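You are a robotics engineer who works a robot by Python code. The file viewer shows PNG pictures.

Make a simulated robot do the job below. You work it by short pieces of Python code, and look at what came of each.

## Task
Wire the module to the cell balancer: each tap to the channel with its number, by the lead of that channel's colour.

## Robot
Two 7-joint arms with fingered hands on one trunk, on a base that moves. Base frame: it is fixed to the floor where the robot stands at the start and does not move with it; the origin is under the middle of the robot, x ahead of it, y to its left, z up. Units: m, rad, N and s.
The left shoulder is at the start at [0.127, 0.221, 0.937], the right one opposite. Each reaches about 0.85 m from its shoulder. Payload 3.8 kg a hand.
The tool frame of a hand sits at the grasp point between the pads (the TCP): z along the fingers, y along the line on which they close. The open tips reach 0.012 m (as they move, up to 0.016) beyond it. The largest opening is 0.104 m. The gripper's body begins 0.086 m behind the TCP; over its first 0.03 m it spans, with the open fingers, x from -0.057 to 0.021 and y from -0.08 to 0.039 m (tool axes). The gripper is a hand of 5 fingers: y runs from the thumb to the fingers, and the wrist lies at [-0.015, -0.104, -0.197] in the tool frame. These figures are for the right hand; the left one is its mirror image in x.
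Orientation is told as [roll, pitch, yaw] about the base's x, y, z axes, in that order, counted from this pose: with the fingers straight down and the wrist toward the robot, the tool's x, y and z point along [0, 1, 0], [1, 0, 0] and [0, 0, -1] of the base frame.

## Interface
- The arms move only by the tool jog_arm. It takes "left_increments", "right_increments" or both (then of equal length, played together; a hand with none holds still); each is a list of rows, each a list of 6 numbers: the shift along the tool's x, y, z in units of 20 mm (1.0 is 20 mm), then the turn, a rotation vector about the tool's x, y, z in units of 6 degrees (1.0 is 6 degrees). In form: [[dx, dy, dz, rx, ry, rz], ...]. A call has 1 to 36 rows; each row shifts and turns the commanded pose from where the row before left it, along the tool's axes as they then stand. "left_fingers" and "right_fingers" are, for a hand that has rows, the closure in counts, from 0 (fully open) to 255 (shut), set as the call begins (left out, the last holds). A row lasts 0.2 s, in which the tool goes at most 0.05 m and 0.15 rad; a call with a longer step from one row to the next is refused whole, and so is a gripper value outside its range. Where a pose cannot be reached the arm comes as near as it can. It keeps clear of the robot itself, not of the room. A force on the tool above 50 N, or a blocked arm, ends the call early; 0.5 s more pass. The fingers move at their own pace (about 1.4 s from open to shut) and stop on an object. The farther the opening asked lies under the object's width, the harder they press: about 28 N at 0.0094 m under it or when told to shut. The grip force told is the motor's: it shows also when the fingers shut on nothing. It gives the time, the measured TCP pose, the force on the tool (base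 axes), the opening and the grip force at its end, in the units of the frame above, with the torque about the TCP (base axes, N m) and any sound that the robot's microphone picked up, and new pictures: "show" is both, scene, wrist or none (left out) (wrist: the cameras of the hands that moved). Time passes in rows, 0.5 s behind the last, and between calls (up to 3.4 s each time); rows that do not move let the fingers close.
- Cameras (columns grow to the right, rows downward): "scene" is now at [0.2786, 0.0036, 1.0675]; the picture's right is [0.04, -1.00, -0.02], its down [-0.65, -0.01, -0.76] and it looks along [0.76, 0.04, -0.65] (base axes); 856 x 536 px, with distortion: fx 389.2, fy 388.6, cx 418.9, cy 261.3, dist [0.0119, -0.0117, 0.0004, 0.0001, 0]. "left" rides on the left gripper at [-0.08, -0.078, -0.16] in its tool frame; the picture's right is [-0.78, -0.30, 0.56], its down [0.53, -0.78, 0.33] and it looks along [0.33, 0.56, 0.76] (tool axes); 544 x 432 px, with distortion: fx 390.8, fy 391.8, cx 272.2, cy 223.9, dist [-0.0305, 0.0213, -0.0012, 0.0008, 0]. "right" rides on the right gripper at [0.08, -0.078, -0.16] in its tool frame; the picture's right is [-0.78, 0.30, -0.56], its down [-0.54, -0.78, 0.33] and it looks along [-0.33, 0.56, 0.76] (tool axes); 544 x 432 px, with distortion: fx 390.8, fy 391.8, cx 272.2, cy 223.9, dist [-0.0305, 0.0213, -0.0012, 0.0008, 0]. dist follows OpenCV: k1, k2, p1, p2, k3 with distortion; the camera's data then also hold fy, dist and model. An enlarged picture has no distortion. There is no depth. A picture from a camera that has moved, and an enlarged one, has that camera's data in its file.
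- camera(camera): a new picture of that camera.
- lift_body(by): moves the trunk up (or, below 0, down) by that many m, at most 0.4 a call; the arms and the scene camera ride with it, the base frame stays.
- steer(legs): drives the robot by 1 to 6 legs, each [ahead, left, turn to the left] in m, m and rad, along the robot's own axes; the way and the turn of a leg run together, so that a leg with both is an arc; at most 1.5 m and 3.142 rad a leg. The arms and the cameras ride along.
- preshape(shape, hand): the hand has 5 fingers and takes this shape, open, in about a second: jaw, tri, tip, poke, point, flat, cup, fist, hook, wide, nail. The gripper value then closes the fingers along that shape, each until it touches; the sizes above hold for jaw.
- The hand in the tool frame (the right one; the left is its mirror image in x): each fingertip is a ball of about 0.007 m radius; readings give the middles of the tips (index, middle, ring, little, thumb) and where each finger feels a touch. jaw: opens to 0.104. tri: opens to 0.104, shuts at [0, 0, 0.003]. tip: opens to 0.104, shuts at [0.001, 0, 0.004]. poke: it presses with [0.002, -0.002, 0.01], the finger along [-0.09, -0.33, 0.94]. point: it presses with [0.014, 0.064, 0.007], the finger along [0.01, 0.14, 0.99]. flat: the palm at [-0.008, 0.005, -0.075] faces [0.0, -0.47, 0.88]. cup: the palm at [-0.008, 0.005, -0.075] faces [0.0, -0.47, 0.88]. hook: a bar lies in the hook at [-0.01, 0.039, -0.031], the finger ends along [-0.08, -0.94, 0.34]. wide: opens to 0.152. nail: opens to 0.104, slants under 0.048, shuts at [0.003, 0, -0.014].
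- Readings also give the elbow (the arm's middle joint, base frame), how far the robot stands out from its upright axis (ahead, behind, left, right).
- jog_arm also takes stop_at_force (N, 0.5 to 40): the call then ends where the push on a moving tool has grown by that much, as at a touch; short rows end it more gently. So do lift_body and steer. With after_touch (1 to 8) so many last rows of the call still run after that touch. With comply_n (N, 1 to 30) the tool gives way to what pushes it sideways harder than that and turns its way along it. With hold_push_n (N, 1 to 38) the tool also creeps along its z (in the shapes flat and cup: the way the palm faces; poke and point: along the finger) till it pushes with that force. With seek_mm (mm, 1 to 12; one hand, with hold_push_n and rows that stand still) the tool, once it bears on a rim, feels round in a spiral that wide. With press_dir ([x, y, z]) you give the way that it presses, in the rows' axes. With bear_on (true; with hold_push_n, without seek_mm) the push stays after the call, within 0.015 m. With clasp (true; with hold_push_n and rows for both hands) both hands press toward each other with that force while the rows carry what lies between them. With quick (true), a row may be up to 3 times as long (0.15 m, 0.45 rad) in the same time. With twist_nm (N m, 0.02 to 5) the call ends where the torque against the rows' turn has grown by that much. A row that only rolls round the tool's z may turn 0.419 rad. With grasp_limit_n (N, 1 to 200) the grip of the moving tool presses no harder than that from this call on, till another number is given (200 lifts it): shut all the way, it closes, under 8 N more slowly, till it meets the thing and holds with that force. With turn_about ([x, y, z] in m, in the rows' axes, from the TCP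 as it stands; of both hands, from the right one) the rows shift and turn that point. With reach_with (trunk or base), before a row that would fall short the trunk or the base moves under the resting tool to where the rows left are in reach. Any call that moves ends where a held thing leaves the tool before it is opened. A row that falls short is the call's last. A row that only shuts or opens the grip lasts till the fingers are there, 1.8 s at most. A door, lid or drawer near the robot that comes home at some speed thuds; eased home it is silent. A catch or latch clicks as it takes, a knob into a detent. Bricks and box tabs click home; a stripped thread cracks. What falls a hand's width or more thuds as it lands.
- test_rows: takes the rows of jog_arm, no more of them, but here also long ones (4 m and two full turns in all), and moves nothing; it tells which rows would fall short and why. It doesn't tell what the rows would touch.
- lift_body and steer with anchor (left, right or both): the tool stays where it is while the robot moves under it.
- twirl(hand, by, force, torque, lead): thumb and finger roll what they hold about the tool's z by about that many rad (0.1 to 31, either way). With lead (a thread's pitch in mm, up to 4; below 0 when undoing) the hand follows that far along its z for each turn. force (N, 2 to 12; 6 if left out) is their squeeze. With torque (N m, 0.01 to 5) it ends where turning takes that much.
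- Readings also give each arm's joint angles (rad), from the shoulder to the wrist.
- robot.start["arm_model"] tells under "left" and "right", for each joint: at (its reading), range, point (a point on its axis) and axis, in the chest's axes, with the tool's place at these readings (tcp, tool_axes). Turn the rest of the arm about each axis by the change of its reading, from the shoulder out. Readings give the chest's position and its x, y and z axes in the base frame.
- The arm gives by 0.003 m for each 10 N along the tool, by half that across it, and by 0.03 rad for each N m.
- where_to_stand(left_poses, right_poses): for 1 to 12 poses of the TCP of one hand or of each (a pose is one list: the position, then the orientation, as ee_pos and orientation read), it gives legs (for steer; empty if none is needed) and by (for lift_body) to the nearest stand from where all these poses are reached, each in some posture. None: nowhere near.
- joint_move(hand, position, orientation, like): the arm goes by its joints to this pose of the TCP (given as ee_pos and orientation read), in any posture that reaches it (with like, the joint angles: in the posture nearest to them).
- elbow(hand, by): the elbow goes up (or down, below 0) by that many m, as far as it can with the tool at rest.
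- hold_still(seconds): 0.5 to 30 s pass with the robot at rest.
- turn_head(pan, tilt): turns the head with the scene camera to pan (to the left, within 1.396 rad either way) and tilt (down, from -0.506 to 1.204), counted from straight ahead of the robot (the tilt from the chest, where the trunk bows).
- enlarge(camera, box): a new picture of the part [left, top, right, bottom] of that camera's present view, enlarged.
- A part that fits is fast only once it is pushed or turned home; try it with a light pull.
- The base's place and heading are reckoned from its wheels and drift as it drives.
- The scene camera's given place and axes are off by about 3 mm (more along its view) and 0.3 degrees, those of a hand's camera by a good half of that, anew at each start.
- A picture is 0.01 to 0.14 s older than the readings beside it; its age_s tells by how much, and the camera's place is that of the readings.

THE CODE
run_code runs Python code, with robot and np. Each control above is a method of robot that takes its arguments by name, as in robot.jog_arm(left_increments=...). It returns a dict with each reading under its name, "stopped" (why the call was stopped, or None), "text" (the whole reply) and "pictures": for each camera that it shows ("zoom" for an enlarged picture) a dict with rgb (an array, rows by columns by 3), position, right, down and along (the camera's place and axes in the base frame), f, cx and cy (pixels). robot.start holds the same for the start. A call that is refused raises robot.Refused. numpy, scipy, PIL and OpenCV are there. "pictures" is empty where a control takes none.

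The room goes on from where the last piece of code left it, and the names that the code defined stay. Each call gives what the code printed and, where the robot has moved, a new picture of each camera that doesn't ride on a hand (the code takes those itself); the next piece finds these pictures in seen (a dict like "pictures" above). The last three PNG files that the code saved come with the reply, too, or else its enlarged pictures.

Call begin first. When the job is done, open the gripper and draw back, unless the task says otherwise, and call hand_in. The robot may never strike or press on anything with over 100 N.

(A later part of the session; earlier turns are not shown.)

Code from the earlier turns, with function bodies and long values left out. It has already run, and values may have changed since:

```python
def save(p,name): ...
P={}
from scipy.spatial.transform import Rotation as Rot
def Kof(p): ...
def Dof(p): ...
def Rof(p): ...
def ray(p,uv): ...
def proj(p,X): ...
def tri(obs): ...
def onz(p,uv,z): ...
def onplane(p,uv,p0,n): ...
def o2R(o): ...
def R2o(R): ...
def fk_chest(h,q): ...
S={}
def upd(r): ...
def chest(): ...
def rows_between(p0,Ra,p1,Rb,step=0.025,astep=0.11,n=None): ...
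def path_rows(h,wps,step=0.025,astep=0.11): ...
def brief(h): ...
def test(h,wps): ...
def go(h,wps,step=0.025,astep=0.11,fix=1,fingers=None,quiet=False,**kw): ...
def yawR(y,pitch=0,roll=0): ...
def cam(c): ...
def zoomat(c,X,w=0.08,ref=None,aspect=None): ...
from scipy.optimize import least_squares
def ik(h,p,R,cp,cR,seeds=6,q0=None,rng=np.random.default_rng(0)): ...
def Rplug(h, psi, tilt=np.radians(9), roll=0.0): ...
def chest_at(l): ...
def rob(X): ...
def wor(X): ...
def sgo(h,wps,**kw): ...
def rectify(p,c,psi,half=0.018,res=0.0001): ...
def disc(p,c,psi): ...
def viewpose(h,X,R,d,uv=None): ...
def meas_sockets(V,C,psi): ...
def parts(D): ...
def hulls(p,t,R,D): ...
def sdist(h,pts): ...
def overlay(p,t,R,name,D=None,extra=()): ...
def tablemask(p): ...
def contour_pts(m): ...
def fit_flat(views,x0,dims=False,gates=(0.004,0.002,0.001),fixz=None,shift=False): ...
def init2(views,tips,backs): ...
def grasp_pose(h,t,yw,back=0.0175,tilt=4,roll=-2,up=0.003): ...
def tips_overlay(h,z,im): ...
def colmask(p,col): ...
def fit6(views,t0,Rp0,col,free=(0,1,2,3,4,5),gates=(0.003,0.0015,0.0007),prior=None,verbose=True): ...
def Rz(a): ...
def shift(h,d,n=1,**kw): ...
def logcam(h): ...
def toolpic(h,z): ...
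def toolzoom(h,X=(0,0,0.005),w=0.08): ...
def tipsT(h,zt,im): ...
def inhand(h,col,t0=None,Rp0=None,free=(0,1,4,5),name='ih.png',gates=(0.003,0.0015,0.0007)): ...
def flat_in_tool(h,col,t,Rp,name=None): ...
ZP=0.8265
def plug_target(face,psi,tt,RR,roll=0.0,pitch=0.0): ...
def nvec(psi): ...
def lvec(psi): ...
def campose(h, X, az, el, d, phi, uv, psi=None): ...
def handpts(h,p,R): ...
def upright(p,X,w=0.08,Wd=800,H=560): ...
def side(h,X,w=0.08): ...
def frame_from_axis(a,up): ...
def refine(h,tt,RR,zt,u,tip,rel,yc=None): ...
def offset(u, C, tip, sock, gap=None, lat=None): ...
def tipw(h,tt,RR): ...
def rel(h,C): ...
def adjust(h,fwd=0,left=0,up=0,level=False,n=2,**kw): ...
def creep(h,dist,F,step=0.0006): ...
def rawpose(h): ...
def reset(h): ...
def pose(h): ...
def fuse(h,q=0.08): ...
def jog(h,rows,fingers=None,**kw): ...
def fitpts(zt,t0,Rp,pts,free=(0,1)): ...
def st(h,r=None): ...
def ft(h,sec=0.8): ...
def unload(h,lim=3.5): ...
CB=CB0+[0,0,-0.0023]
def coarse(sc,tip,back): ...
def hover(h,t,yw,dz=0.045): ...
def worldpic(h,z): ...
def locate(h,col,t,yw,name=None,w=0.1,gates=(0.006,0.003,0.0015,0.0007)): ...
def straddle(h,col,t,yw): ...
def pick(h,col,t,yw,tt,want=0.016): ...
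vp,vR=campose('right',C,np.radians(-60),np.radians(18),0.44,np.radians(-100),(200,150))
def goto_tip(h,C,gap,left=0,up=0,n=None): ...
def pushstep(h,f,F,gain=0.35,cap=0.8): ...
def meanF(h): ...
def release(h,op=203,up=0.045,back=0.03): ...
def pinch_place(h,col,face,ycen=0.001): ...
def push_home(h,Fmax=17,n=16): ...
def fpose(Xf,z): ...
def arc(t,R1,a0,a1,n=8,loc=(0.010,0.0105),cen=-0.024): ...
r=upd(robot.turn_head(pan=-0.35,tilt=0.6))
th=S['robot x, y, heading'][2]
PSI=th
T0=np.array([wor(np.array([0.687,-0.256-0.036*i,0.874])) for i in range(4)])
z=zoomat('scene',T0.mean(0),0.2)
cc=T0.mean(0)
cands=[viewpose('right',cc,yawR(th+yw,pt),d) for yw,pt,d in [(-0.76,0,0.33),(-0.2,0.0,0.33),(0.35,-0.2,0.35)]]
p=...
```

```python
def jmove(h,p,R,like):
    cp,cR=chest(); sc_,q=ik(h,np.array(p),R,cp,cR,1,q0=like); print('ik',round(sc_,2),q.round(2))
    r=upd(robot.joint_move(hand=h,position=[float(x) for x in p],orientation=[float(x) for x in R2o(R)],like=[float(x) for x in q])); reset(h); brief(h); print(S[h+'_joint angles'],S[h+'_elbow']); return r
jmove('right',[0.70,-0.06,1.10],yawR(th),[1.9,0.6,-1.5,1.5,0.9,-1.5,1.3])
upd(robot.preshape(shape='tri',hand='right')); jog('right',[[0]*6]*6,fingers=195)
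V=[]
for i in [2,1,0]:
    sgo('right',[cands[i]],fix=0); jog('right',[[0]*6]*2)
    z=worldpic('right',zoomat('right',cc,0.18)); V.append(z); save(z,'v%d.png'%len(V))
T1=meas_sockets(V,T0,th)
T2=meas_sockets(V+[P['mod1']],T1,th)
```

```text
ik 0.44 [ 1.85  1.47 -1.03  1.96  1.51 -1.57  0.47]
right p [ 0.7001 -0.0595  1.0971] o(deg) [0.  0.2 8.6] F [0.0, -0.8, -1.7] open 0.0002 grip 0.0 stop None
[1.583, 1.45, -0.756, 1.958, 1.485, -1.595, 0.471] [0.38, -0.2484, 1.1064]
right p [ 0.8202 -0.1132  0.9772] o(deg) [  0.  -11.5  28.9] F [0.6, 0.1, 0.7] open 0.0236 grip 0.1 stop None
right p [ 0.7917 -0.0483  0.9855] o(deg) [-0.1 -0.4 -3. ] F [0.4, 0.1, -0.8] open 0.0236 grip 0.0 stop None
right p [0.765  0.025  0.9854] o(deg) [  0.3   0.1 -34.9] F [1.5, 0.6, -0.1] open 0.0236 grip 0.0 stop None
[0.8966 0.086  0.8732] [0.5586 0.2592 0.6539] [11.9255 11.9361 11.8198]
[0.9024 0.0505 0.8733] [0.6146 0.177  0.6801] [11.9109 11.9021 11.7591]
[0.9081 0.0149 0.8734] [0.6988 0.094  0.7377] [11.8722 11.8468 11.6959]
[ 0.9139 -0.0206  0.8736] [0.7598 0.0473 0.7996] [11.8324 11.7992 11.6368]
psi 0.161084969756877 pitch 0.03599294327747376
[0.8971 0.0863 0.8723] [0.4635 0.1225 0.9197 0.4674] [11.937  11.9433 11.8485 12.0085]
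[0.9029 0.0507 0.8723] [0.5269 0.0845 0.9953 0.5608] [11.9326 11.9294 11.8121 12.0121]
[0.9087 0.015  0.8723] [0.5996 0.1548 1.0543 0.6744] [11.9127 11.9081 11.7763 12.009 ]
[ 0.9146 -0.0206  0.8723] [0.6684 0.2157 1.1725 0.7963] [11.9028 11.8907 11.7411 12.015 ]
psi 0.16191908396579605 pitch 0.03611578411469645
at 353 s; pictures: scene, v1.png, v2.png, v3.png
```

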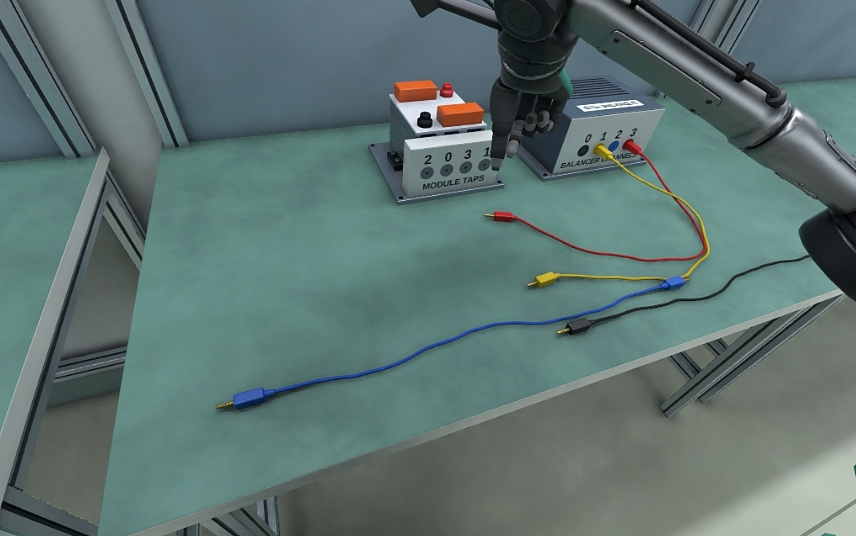

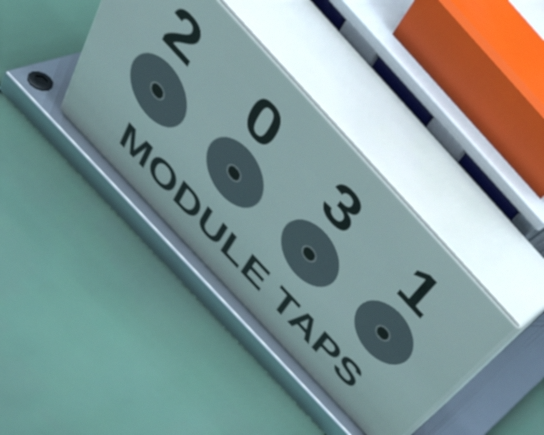

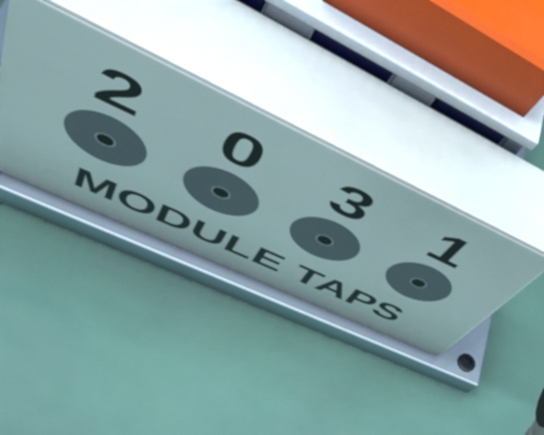

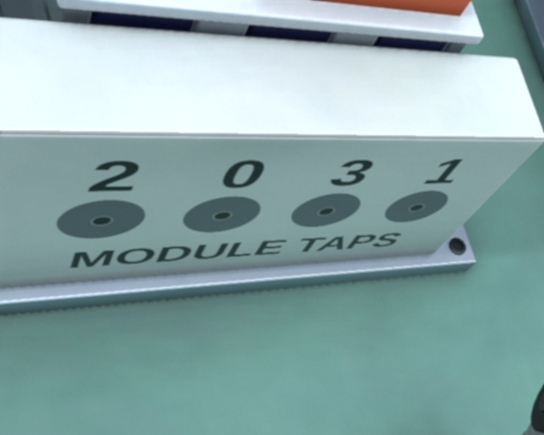

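```python
PSI=0.161; TM=T1.copy(); TM[:,2]=0.8737
t,yw=coarse(seen['scene'],(484,215),(518,220)); print(t,np.degrees(yw))
hp,hR=hover('right',t,yw)
sgo('right',[(hp+[-0.01,0,0.05],hR),(hp,hR)],fix=0,fingers=195)
t,yw=locate('right','red',t,yw,'v2.png'); print(np.degrees(yw))
```

```text
[ 0.8263 -0.0194  0.8265] 70.38037110736792
right p [ 0.8215 -0.0345  0.8782] o(deg) [  0.6   0.2 -19.7] F [0.8, 0.1, -0.1] open 0.0236 grip 0.1 stop None
fit6 [ 0.8301 -0.0192  0.8265] axis [0.2407 0.9706 0.    ] rms 0.363 256
76.07154853723493
at 355 s; pictures: scene, v2.png
```

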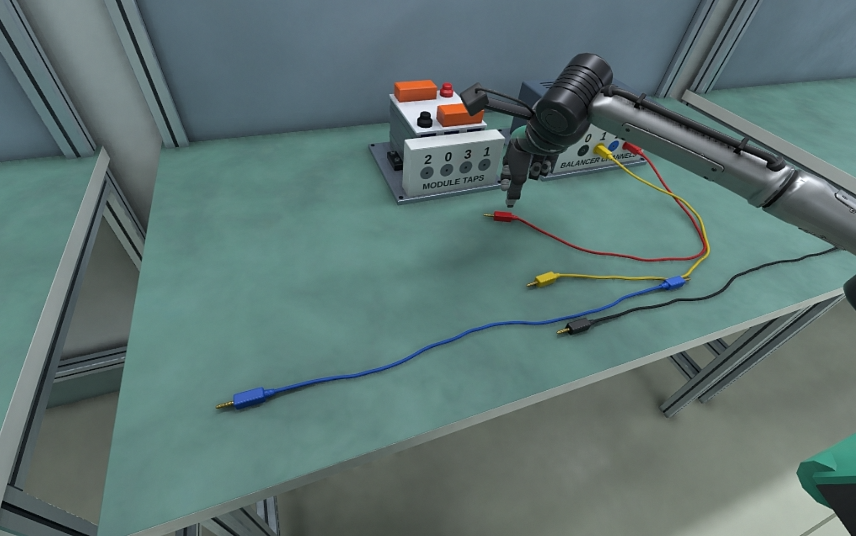

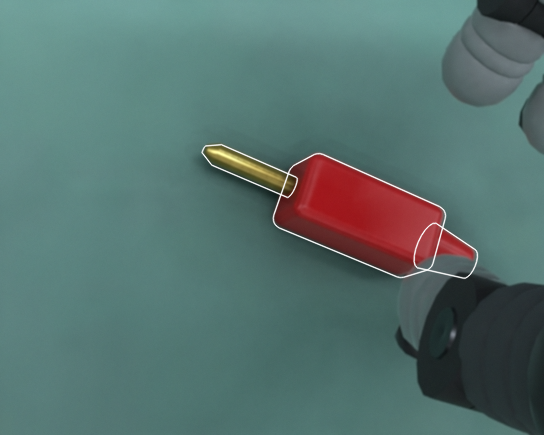

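```python
t,yw,tt,RR=straddle('right','red',t,yw); print(S['right_fingertips'])
z=zoomat('scene',t,0.12); save(z,'v2.png')
```

```text
fit6 [ 0.8309 -0.0193  0.8265] axis [0.2373 0.9714 0.    ] rms 0.281 272
right p [ 0.8286 -0.0352  0.8366] o(deg) [  0.8  -0.1 -14. ] F [-0.5, -0.7, 0.0] open 0.0236 grip 0.1 stop None
flat in tool: face [14.9 -2.  10.4] axis [ 1.    -0.005  0.016]
[[0.0092, 0.0188, 0.0036], [-0.0089, 0.0187, 0.003], [-0.0249, -0.008, -0.0547], [-0.037, -0.0078, -0.0617], [0.0001, -0.0201, 0.0022]]
at 358 s; pictures: scene, v0.png, v1.png, v2.png
```

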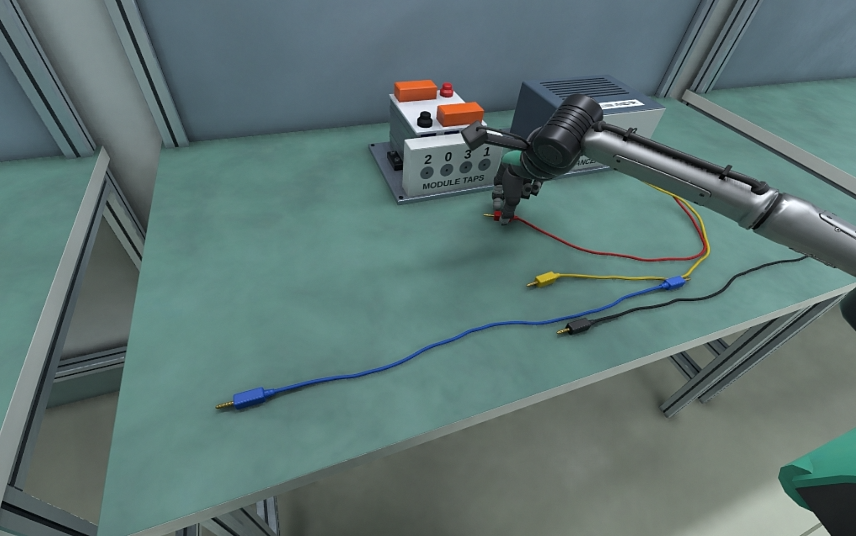

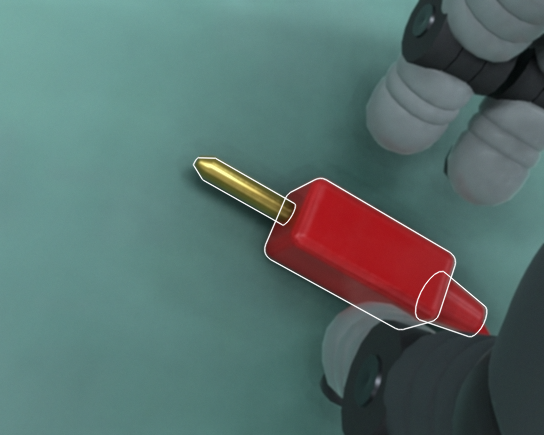

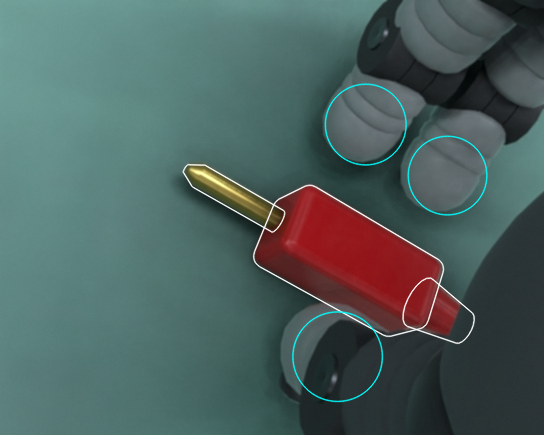

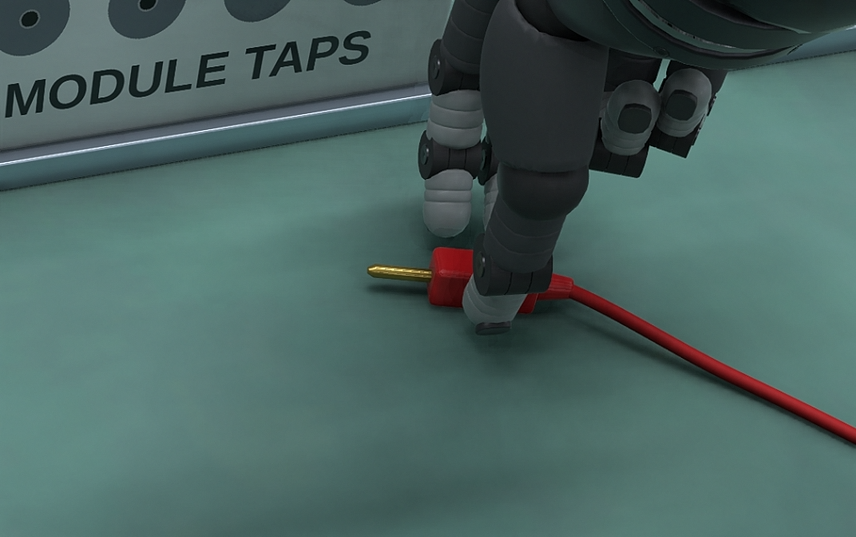

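```python
tt,RR,zt=pick('right','red',t,yw,tt,want=0.0165)
```

```text
[ 0.8276 -0.0366  0.8319] [None, [-0.0132, 0.0134, 0.0119], None, None, [0.0043, -0.0199, 0.0125]]
[ 0.8278 -0.0362  0.8318] [1.1, 0.1, 2.6] [None, [-0.0139, 0.0152, 0.0115], None, None, [0.0039, -0.0208, 0.0126]]
[ 0.8276 -0.0366  0.8319] 0.0089 5.8 [[0.009, 0.0055, 0.004], [-0.008, 0.0041, 0.0035], None, None, [0.0008, -0.0092, 0.004]]
flat in tool: face [16.1 -1.1  6.1] axis [0.998 0.056 0.016]
right p [ 0.8281 -0.0367  0.8716] o(deg) [  0.8  -0.1 -14. ] F [0.9, 0.9, 0.2] open 0.0089 grip 5.8 stop None
[[0.0093, 0.0043, 0.004], [-0.008, 0.0041, 0.0035], None, None, [0.0, -0.0081, 0.0023]]
in hand: face [15.7 -0.7  6.2] tip [33.7 -0.1  5.2] axis [ 0.998  0.031 -0.056]
at 369 s; pictures: scene, v0.png, v1.png
```

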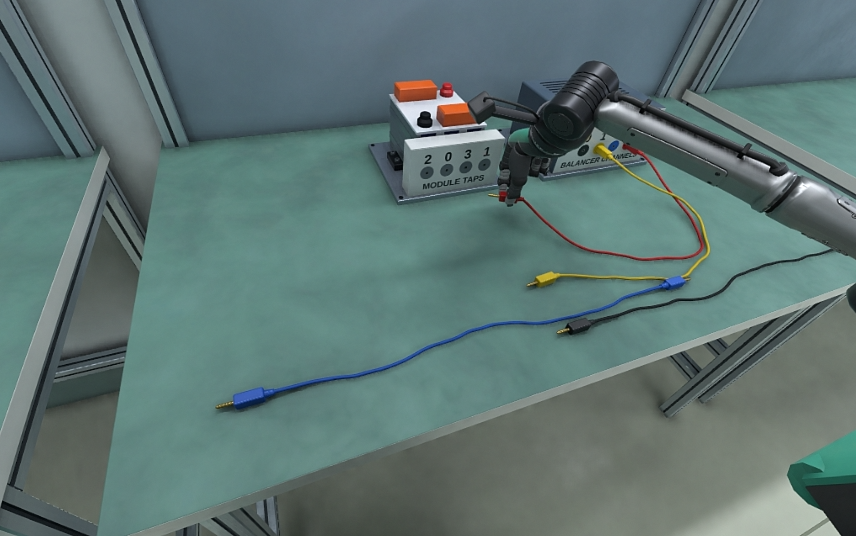

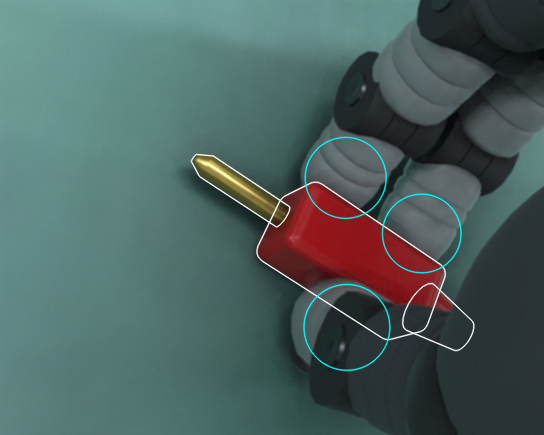

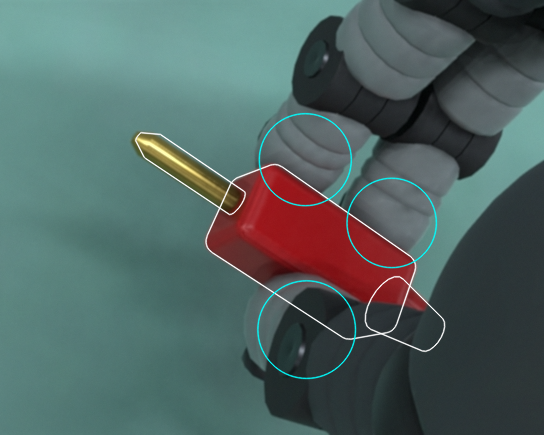

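```python
print('orange top',tri([(P['s0'],(389,15)),(P['left0'],(180,44))]),tri([(P['s0'],(466,26)),(P['left0'],(263,16))]))
C=TM[2]
tp,tR=plug_target(C-nvec(PSI)*(0.018+0.035),PSI,tt,RR); print(tp)
wps=[(np.array([0.825,-0.01,0.885]),yawR(-0.9)),(tp,tR)]
sgo('right',wps,step=0.015,astep=0.06,fix=0)
print(S['right_joint angles'],S['right_elbow'])
tt,RR,zt=inhand('right','red',tt,RR,name='v1.png')
upd(robot.preshape(shape='fist',hand='left'))
vpL,vRL=campose('left',C,np.radians(60),np.radians(18),0.44,np.radians(100),(344,150)); print(vpL,np.degrees(R2o(vRL)),handpts('left',vpL,vRL)[:,2].min())
brief('left'); print(S['left_joint angles'])
print(test('left',[(vpL+[-0.06,0.12,0.12],vRL),(vpL,vRL)]))
```

```text
orange top (array([1.0888, 0.0863, 0.9516]), array([0.002, 0.002])) (array([ 0.99  , -0.0416,  0.9507]), array([0.0015, 0.0015]))
[0.8409 0.0028 0.8808]
right p [0.8405 0.0025 0.8807] o(deg) [ -3.1   0.5 -78.5] F [-0.3, 1.2, 0.9] open 0.0089 grip 5.6 stop None
[1.517, 0.632, -1.192, 1.225, 0.707, -2.009, 1.864] [0.5459, -0.0848, 1.0435]
in hand: face [15.7 -0.8  6.2] tip [33.7 -0.4  5.1] axis [ 0.998  0.022 -0.058]
[0.8008 0.2581 0.9269] [  9.277  -31.6504 -63.6472] 0.8915820438092316
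left p [0.5631 0.6142 1.0826] o(deg) [ 0.1  0.2 17.8] F [-0.4, 0.5, 0.2] open 0.0 grip 0.1 stop None
[2.176, 1.471, -1.358, 2.199, 1.47, -1.632, 0.852]
every row is in reach
left fingertips at the last pose, as now bent (base frame): [[0.772, 0.28, 0.97], [0.785, 0.289, 0.969], [0.796, 0.301, 0.972], [0.805, 0.308, 0.977], [0.782, 0.238, 0.95]]
at 375 s; pictures: scene, v1.png
```

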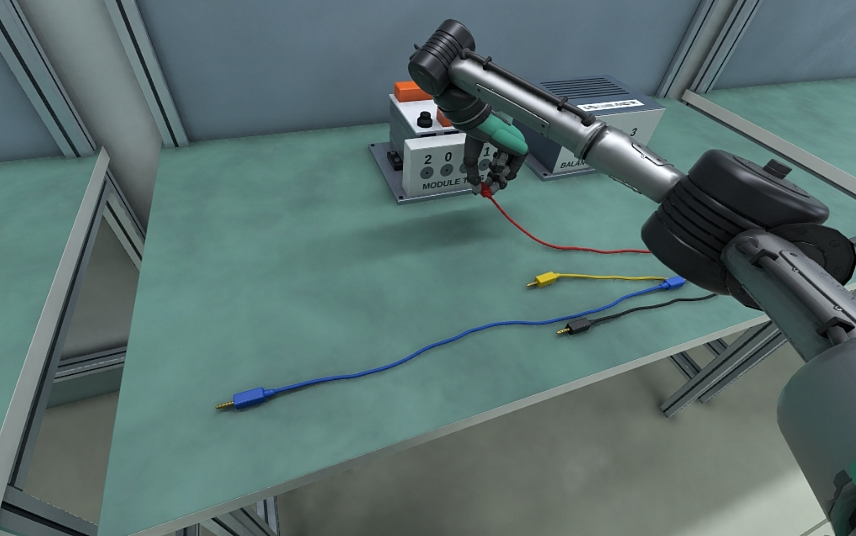

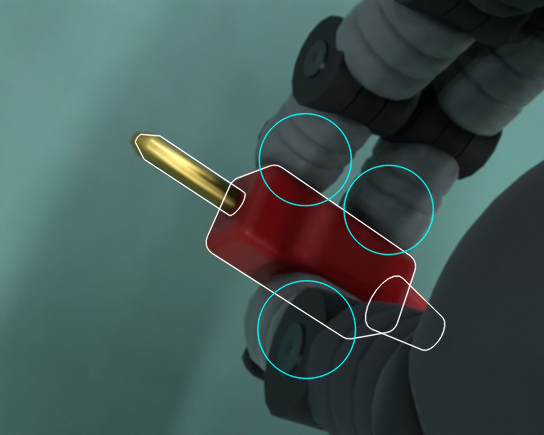

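```python
r=upd(robot.elbow(hand='right',by=0.09)); print(S['right_joint angles'],S['right_elbow'],r['stopped']); fuse('right',0.5)
PARK_L=(vpL+[-0.08,0.25,0.17],vRL)
sgo('left',[(vpL+[-0.06,0.12,0.12],vRL),(vpL,vRL)],fix=0); print(S['left_joint angles'],S['left_elbow'])
jog('right',[[0]*6]*2)
tt,RR,zt=inhand('right','red',tt,RR,name='v1.png')
u1=side('left',C-nvec(PSI)*0.045,0.12); 
p,R=pose('right'); overlay(u1,p+R@tt,R@RR,'v2.png',extra=TM); save(u1,'v0.png')
```

```text
[1.95, 0.632, -1.923, 1.215, 1.26, -1.745, 2.051] [0.5466, -0.0826, 1.1298] None
left p [0.7995 0.2568 0.9275] o(deg) [  8.9 -31.6 -63.7] F [0.4, -0.8, 0.9] open 0.0 grip 0.1 stop None
[1.597, 0.565, -1.48, 1.518, 1.876, -0.394, -0.634] [0.4477, 0.6329, 1.0515]
in hand: face [15.7 -0.8  6.2] tip [33.7 -0.4  5.1] axis [ 0.998  0.021 -0.061]
at 382 s; pictures: scene, v1.png, v2.png, v0.png
```

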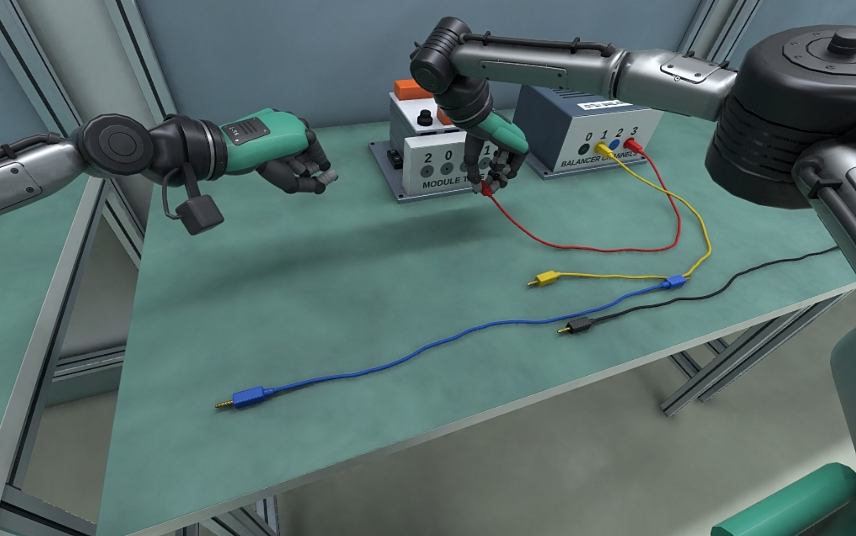

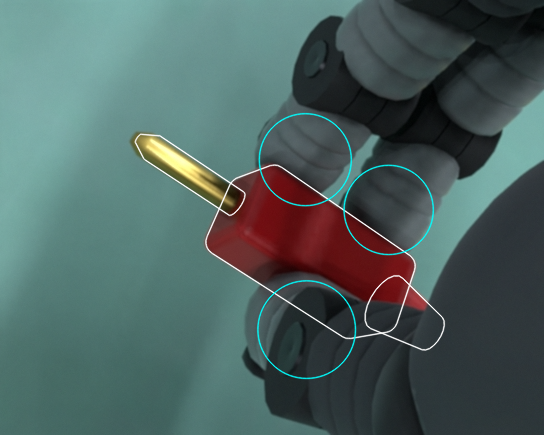

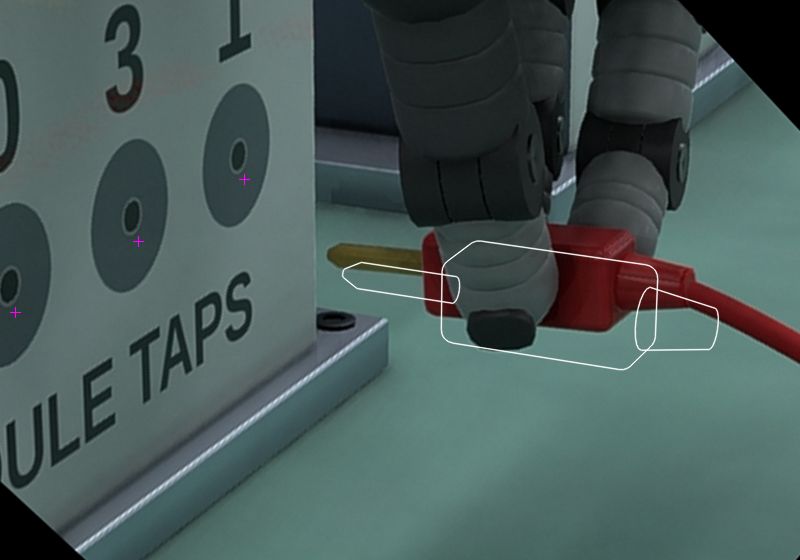

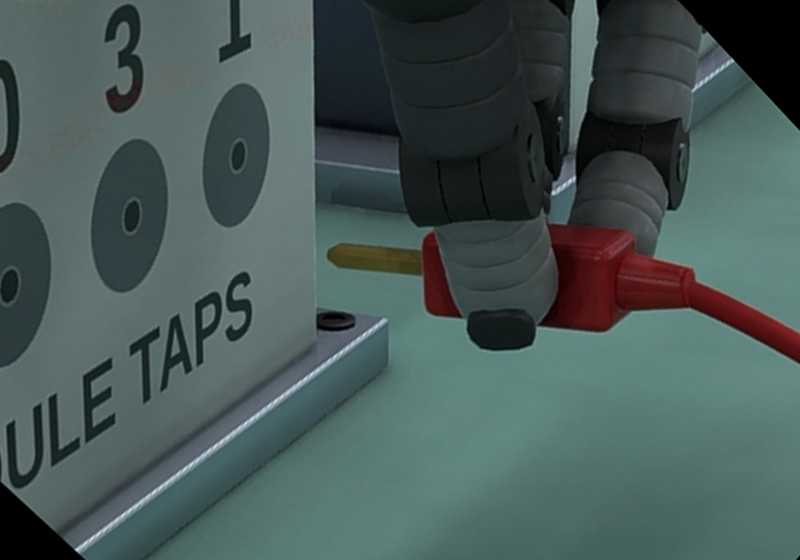

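```python
def refine(h,tt,RR,zt,u,tip,rel_,yc=-0.001,owntip=None,shift_px=(0,0)):
    p,R=pose(h)
    A=np.array([[0.018,0,0],[-0.030,0,0]]); ref=proj(zt,tt+A@RR.T)
    if owntip is not None: ref[0]=owntip
    B=np.array([[0.018,0,0],[-0.040,0,0]]); obs=np.array([tip,rel_],float)-np.array(shift_px)
    def un(x): return tt+x[:3]/1000,RR@Rot.from_rotvec([0,x[3],x[4]]).as_matrix()
    def res(x):
        t,Q=un(x); a=(proj(zt,t+A@Q.T)-ref).ravel()*0.18/zt['f']*1000/0.3
        b=proj(u,p+(t+B@Q.T)@R.T)-obs; sc=np.dot(p-u['position'],u['along'])/u['f']*1000
        g=t-Q[:,0]*0.015
        return np.r_[a,(b[0]-b[1])*sc/0.25,b[0]*sc/2.5,(g[1]-yc)*1000/0.8,(g[2]-0.0058)*1000/1.0]
    s=least_squares(res,np.zeros(5)); t,Q=un(s.x)
    ax=R@Q[:,0]
    print('refined face',(t*1000).round(1),'axis',Q[:,0].round(3),'res',s.fun.round(1),'| world yaw',np.degrees(np.arctan2(ax[1],ax[0])-PSI).round(1),'pitch',np.degrees(np.arcsin(ax[2])).round(1))
    return t,Q
tt,RR=refine('right',tt,RR,zt,u1,(327,253),(690,288),owntip=(129,139),shift_px=(-7,-25))
print(offset(u1,C,(327,253),(131,216),lat=0)); rel('right',C)
goto_tip('right',C,15); rel('right',C)
goto_tip('right',C,6); rel('right',C)
u2=side('left',C-nvec(PSI)*0.008,0.06); save(u2,'v0.png')
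```

```text
refined face [16.5 -1.1  6.5] axis [ 0.999  0.038 -0.001] res [ 0.  -0.8  0.1  0.4 -0.9  0.1  0.3  0.2 -0.8  0.7] | world yaw -0.2 pitch -3.1
[33.7731  0.     -1.3408]
model: gap 35.1 left 0.2 up -1.6  yaw -0.2 pitch -3.1 F(fwd,left,up) [ 1.4  0.1 -0.3] open 0.0089 | 
model: gap 14.4 left -0.5 up -0.7  yaw -0.0 pitch 0.0 F(fwd,left,up) [ 0.1 -0.3 -0.1] open 0.0089 | 
model: gap 5.9 left -0.4 up 0.1  yaw -0.0 pitch 0.0 F(fwd,left,up) [-0.   0.5 -0.1] open 0.0089 |
at 384 s; pictures: scene, v0.png
```

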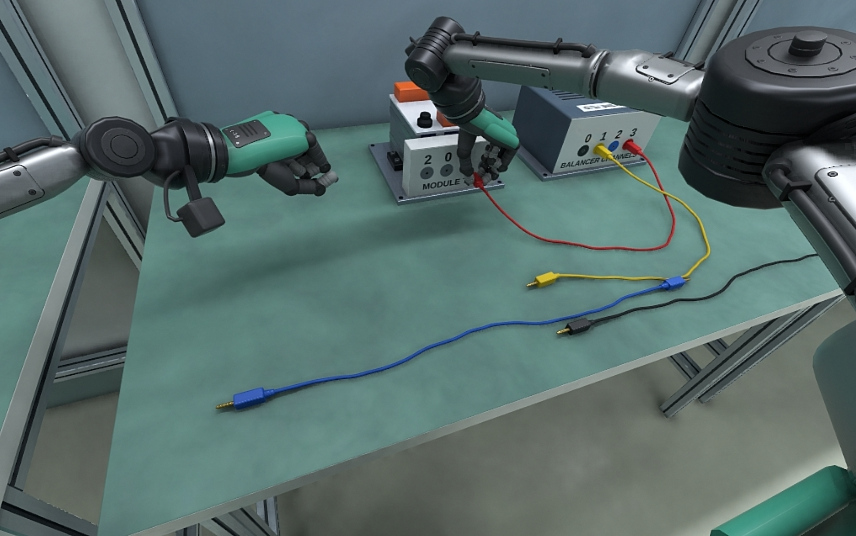

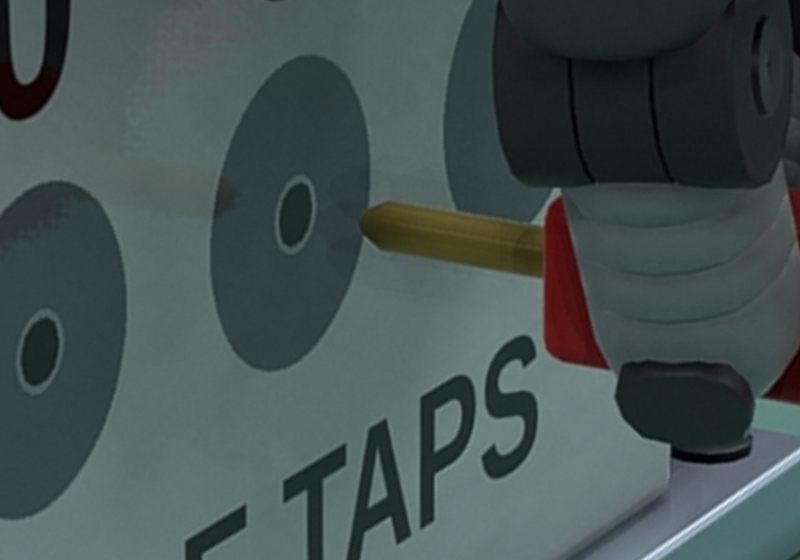

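```python
adjust('right',left=0.7,up=-0.1)
r=creep('right',0.011,2.5); rel('right',C)
u3=side('left',C-nvec(PSI)*0.02,0.08); save(u3,'v0.png')
```

```text
model: gap -5.0 left 0.2 up 0.0  yaw -0.1 pitch 0.0 F(fwd,left,up) [-0.1 -0.7  0.5] open 0.0066 |
at 389 s; pictures: scene, v0.png
```

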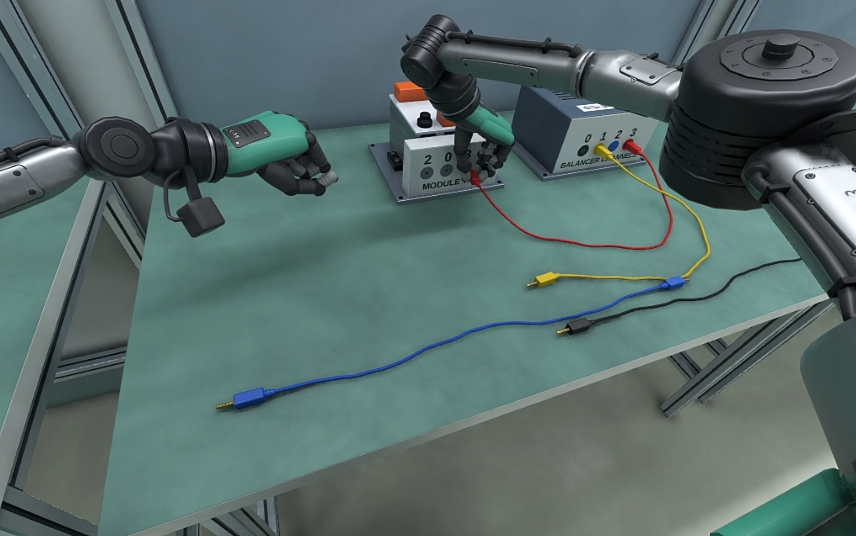

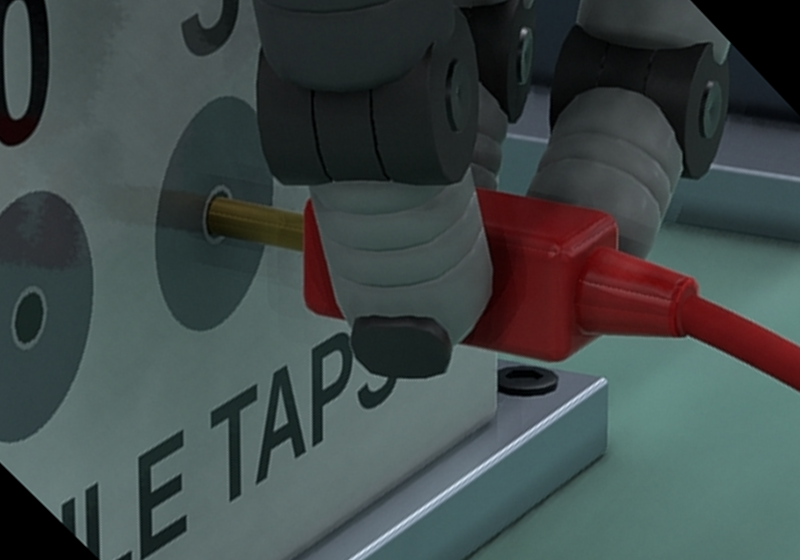

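```python
def stage1(h,C,depth=11.5,n=8):
    F=np.zeros(3)
    for i in range(n):
        F,r=pushstep(h,1.4,F); p,R=rawpose(h); d=(p+R@(tt+RR[:,0]*0.018)-C)@nvec(PSI)*1000
        print(F.round(1),round(d,1),S[h+'_opening'],r['stopped'] or '')
        if F[0]<-8 or r['stopped'] or d>depth: break
    print(r.get(h+'_touch'))
stage1('right',C)
u3=side('left',C-nvec(PSI)*0.02,0.08); save(u3,'v0.png')
```

```text
[-2.5 -0.4  0.3] 5.9 0.0064 
[-3.  -0.7  0. ] 6.5 0.0064 
[-3.7 -0.3  0.2] 7.7 0.0076 
[-2.8 -0.3  0.4] 9.2 0.0076 
[-2.8 -0.9  0.6] 11.5 0.0076 
[-4.2 -0.5  0.4] 13.4 0.0076 
[[0.0087, 0.0058, 0.0041], [-0.0079, 0.0037, 0.0036], None, None, [-0.0011, -0.0073, 0.003]]
at 399 s; pictures: scene, v0.png
```

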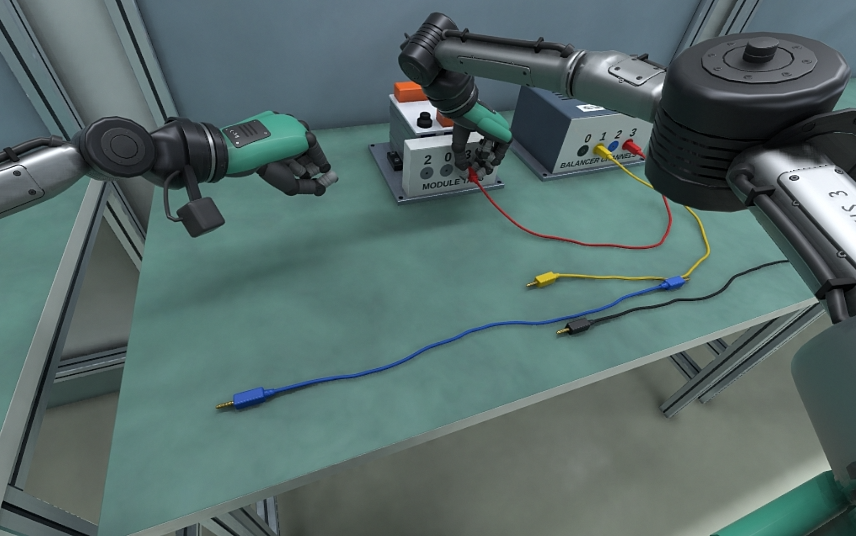

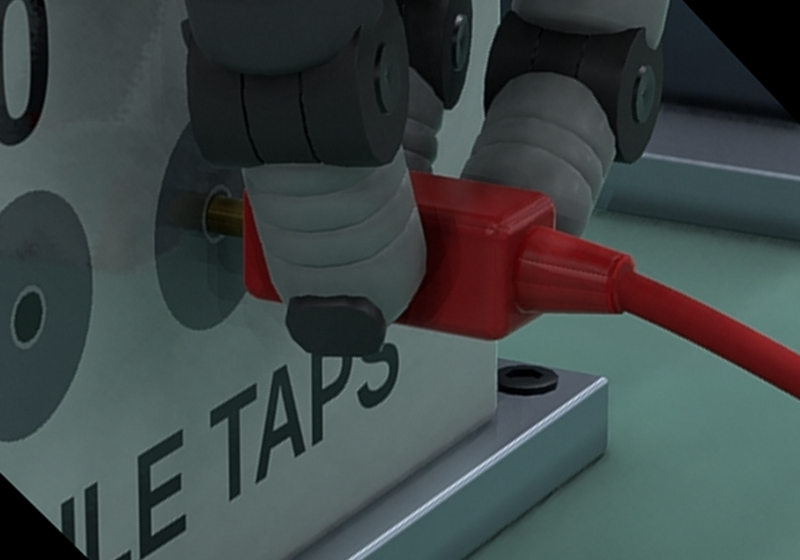

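```python
p,R=pose('right'); face=p+R@tt-nvec(PSI)*0.0007; print(Rz(PSI).T@(face-C)*1000); face[2]=0.874
release('right')
f2=pinch_place('right','red',face,ycen=0.0005)
u3=side('left',C-nvec(PSI)*0.028,0.08); save(u3,'v2.png')
```

```text
[-5.8738 -0.1842 -0.0362]
tcp [0.8858 0.0095 0.8801] F(fwd,left,up) [-0.  -0.7 -0.4] open 0.0195 grip 0.0 |  
   touch None
fit6 [0.9006 0.0133 0.874 ] axis [0.9853 0.1708 0.    ] rms 0.331 310
  moved [-1.8589 -0.205   0.    ] yaw 0.6
fit6 [0.9006 0.0125 0.874 ] axis [0.9865 0.1638 0.    ] rms 0.305 328
  moved [-1.9623 -0.959   0.    ] yaw 0.2
at 413 s; pictures: scene, v0.png, v1.png, v2.png
```

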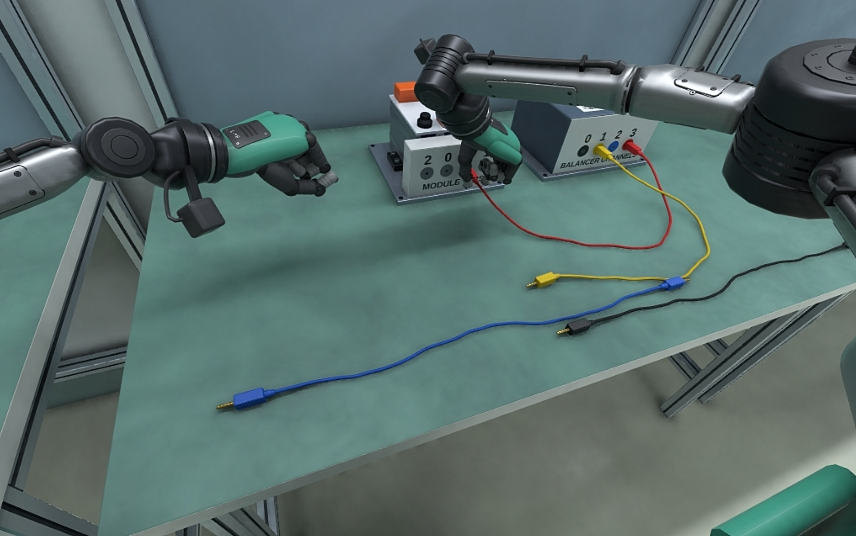

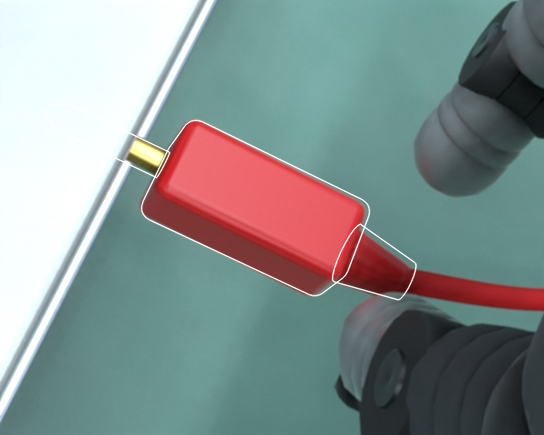

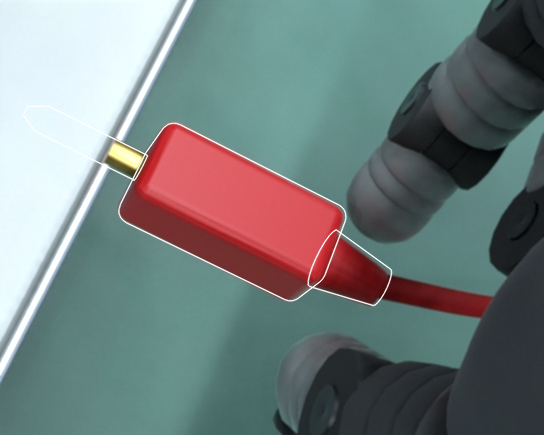

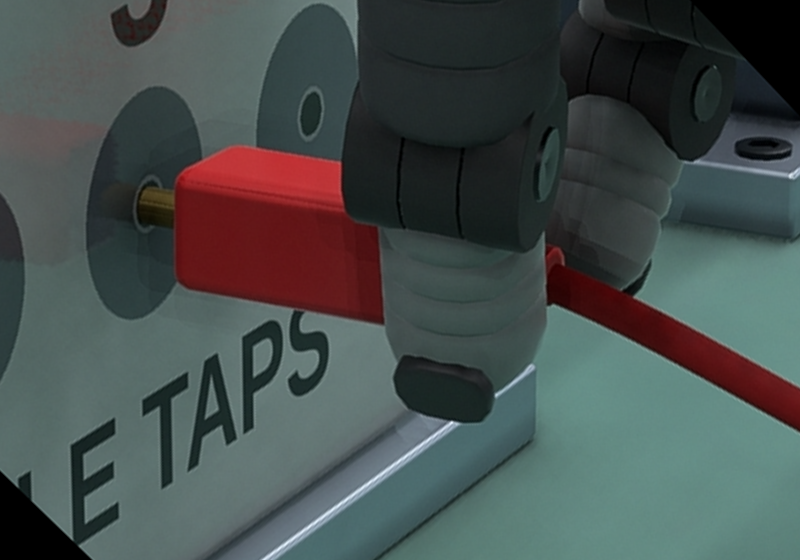

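```python
push_home('right',n=20)
u3=side('left',C-nvec(PSI)*0.015,0.07); save(u3,'v2.png')
```

```text
tcp [0.8617 0.007  0.8782] F(fwd,left,up) [-0.7 -0.4 -0.2] open 0.0 grip 8.0 |  
   touch [[0.0013, 0.0041, 0.0059], None, None, None, [0.001, -0.0029, 0.0037]]
[-1.6 -0.5  0.5] [1.  0.6 0. ] 
[-2.9  0.4  0.2] [ 0.2 -0.8 -0.8] 
[-5.3 -0.3  0.4] [ 1.9 -0.5 -0.2] 
[-7.4 -0.2  0.6] [ 2.9 -0.9 -0.6] 
[-8.2  0.   0.7] [ 4.1 -2.2 -0.3] 
[-8.5 -0.4  0.1] [4.2 0.  0.6] 
[-11.1  -0.9   0.4] [ 6.3 -0.8 -0.4] 
[-11.7   0.5   1. ] [ 6.6 -1.2 -0.3] 
[-8.5 -0.3  0.5] [ 8.9 -0.5  0.8] 
[-9.8 -0.1  0.3] [ 9.8 -0.5  0.4] 
[-11.3   0.1   0.5] [10.1 -0.6  0.6] 
[-12.7  -0.5   0.5] [10.3 -0.5  0.6] 
[-14.9   0.1   0.4] [10.5 -0.9  1. ] 
[-18.3   1.4   0.1] [10.9 -1.3  1. ] 
[-19.1   0.2   0.1] [11.  -1.1  1.1] 
[-19.    0.2   0. ] [11.  -1.1  1.1] 
[[0.0027, 0.0053, 0.0046], None, None, None, [-0.0026, -0.002, 0.0038]]
at 443 s; pictures: scene, v2.png
```

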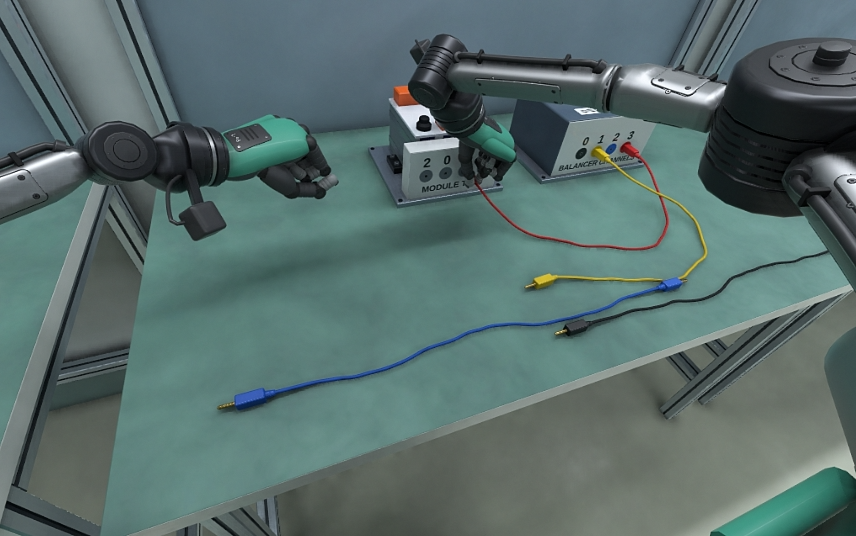

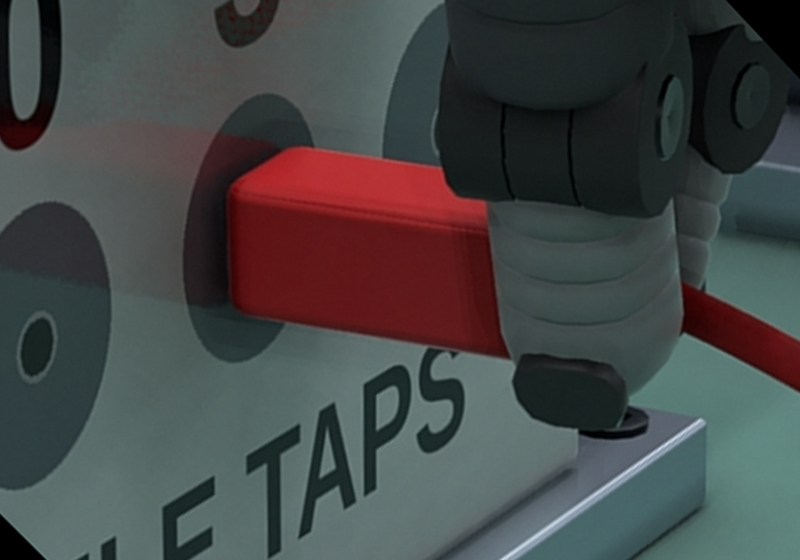

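```python
release('right',op=208,up=0.05,back=0.01)
u3=side('left',C-nvec(PSI)*0.02,0.08); save(u3,'v0.png')
p,R=pose('right')
sgo('right',[(p-nvec(PSI)*0.06+[0,0,0.02],R)],fix=0)
upd(robot.preshape(shape='tri',hand='right'))
sc=cam('scene')
t,yw=coarse(seen['scene'],(525,289),(558,276)); print(t,np.degrees(yw))
hp,hR=hover('right',t,yw)
sgo('right',[(hp+[0.01,0,0.05],hR),(hp,hR)],fix=0,fingers=195); print(S['right_joint angles'])
t,yw=locate('right','yellow',t,yw,'v2.png'); print(np.degrees(yw))
```

```text
tcp [0.8689 0.0087 0.8785] F(fwd,left,up) [0.8 0.8 0.2] open 0.0205 grip 0.1 |  
   touch None
right p [ 0.7954 -0.0034  0.9482] o(deg) [ 10.1   0.2 -80.6] F [0.1, -0.7, -0.1] open 0.0205 grip 0.0 stop None
[ 0.6736 -0.0304  0.8265] 106.37734010652376
right p [ 0.6784 -0.046   0.8784] o(deg) [ 0.6  0.2 16.3] F [-0.9, -0.2, 0.1] open 0.0246 grip 0.1 stop None
[2.023, 1.756, -1.847, 2.236, 1.272, -0.97, 0.431]
fit6 [ 0.6768 -0.0328  0.8265] axis [-0.2455  0.9694  0.    ] rms 0.305 225
104.21210829677092
at 458 s; pictures: scene, v0.png, v2.png
```

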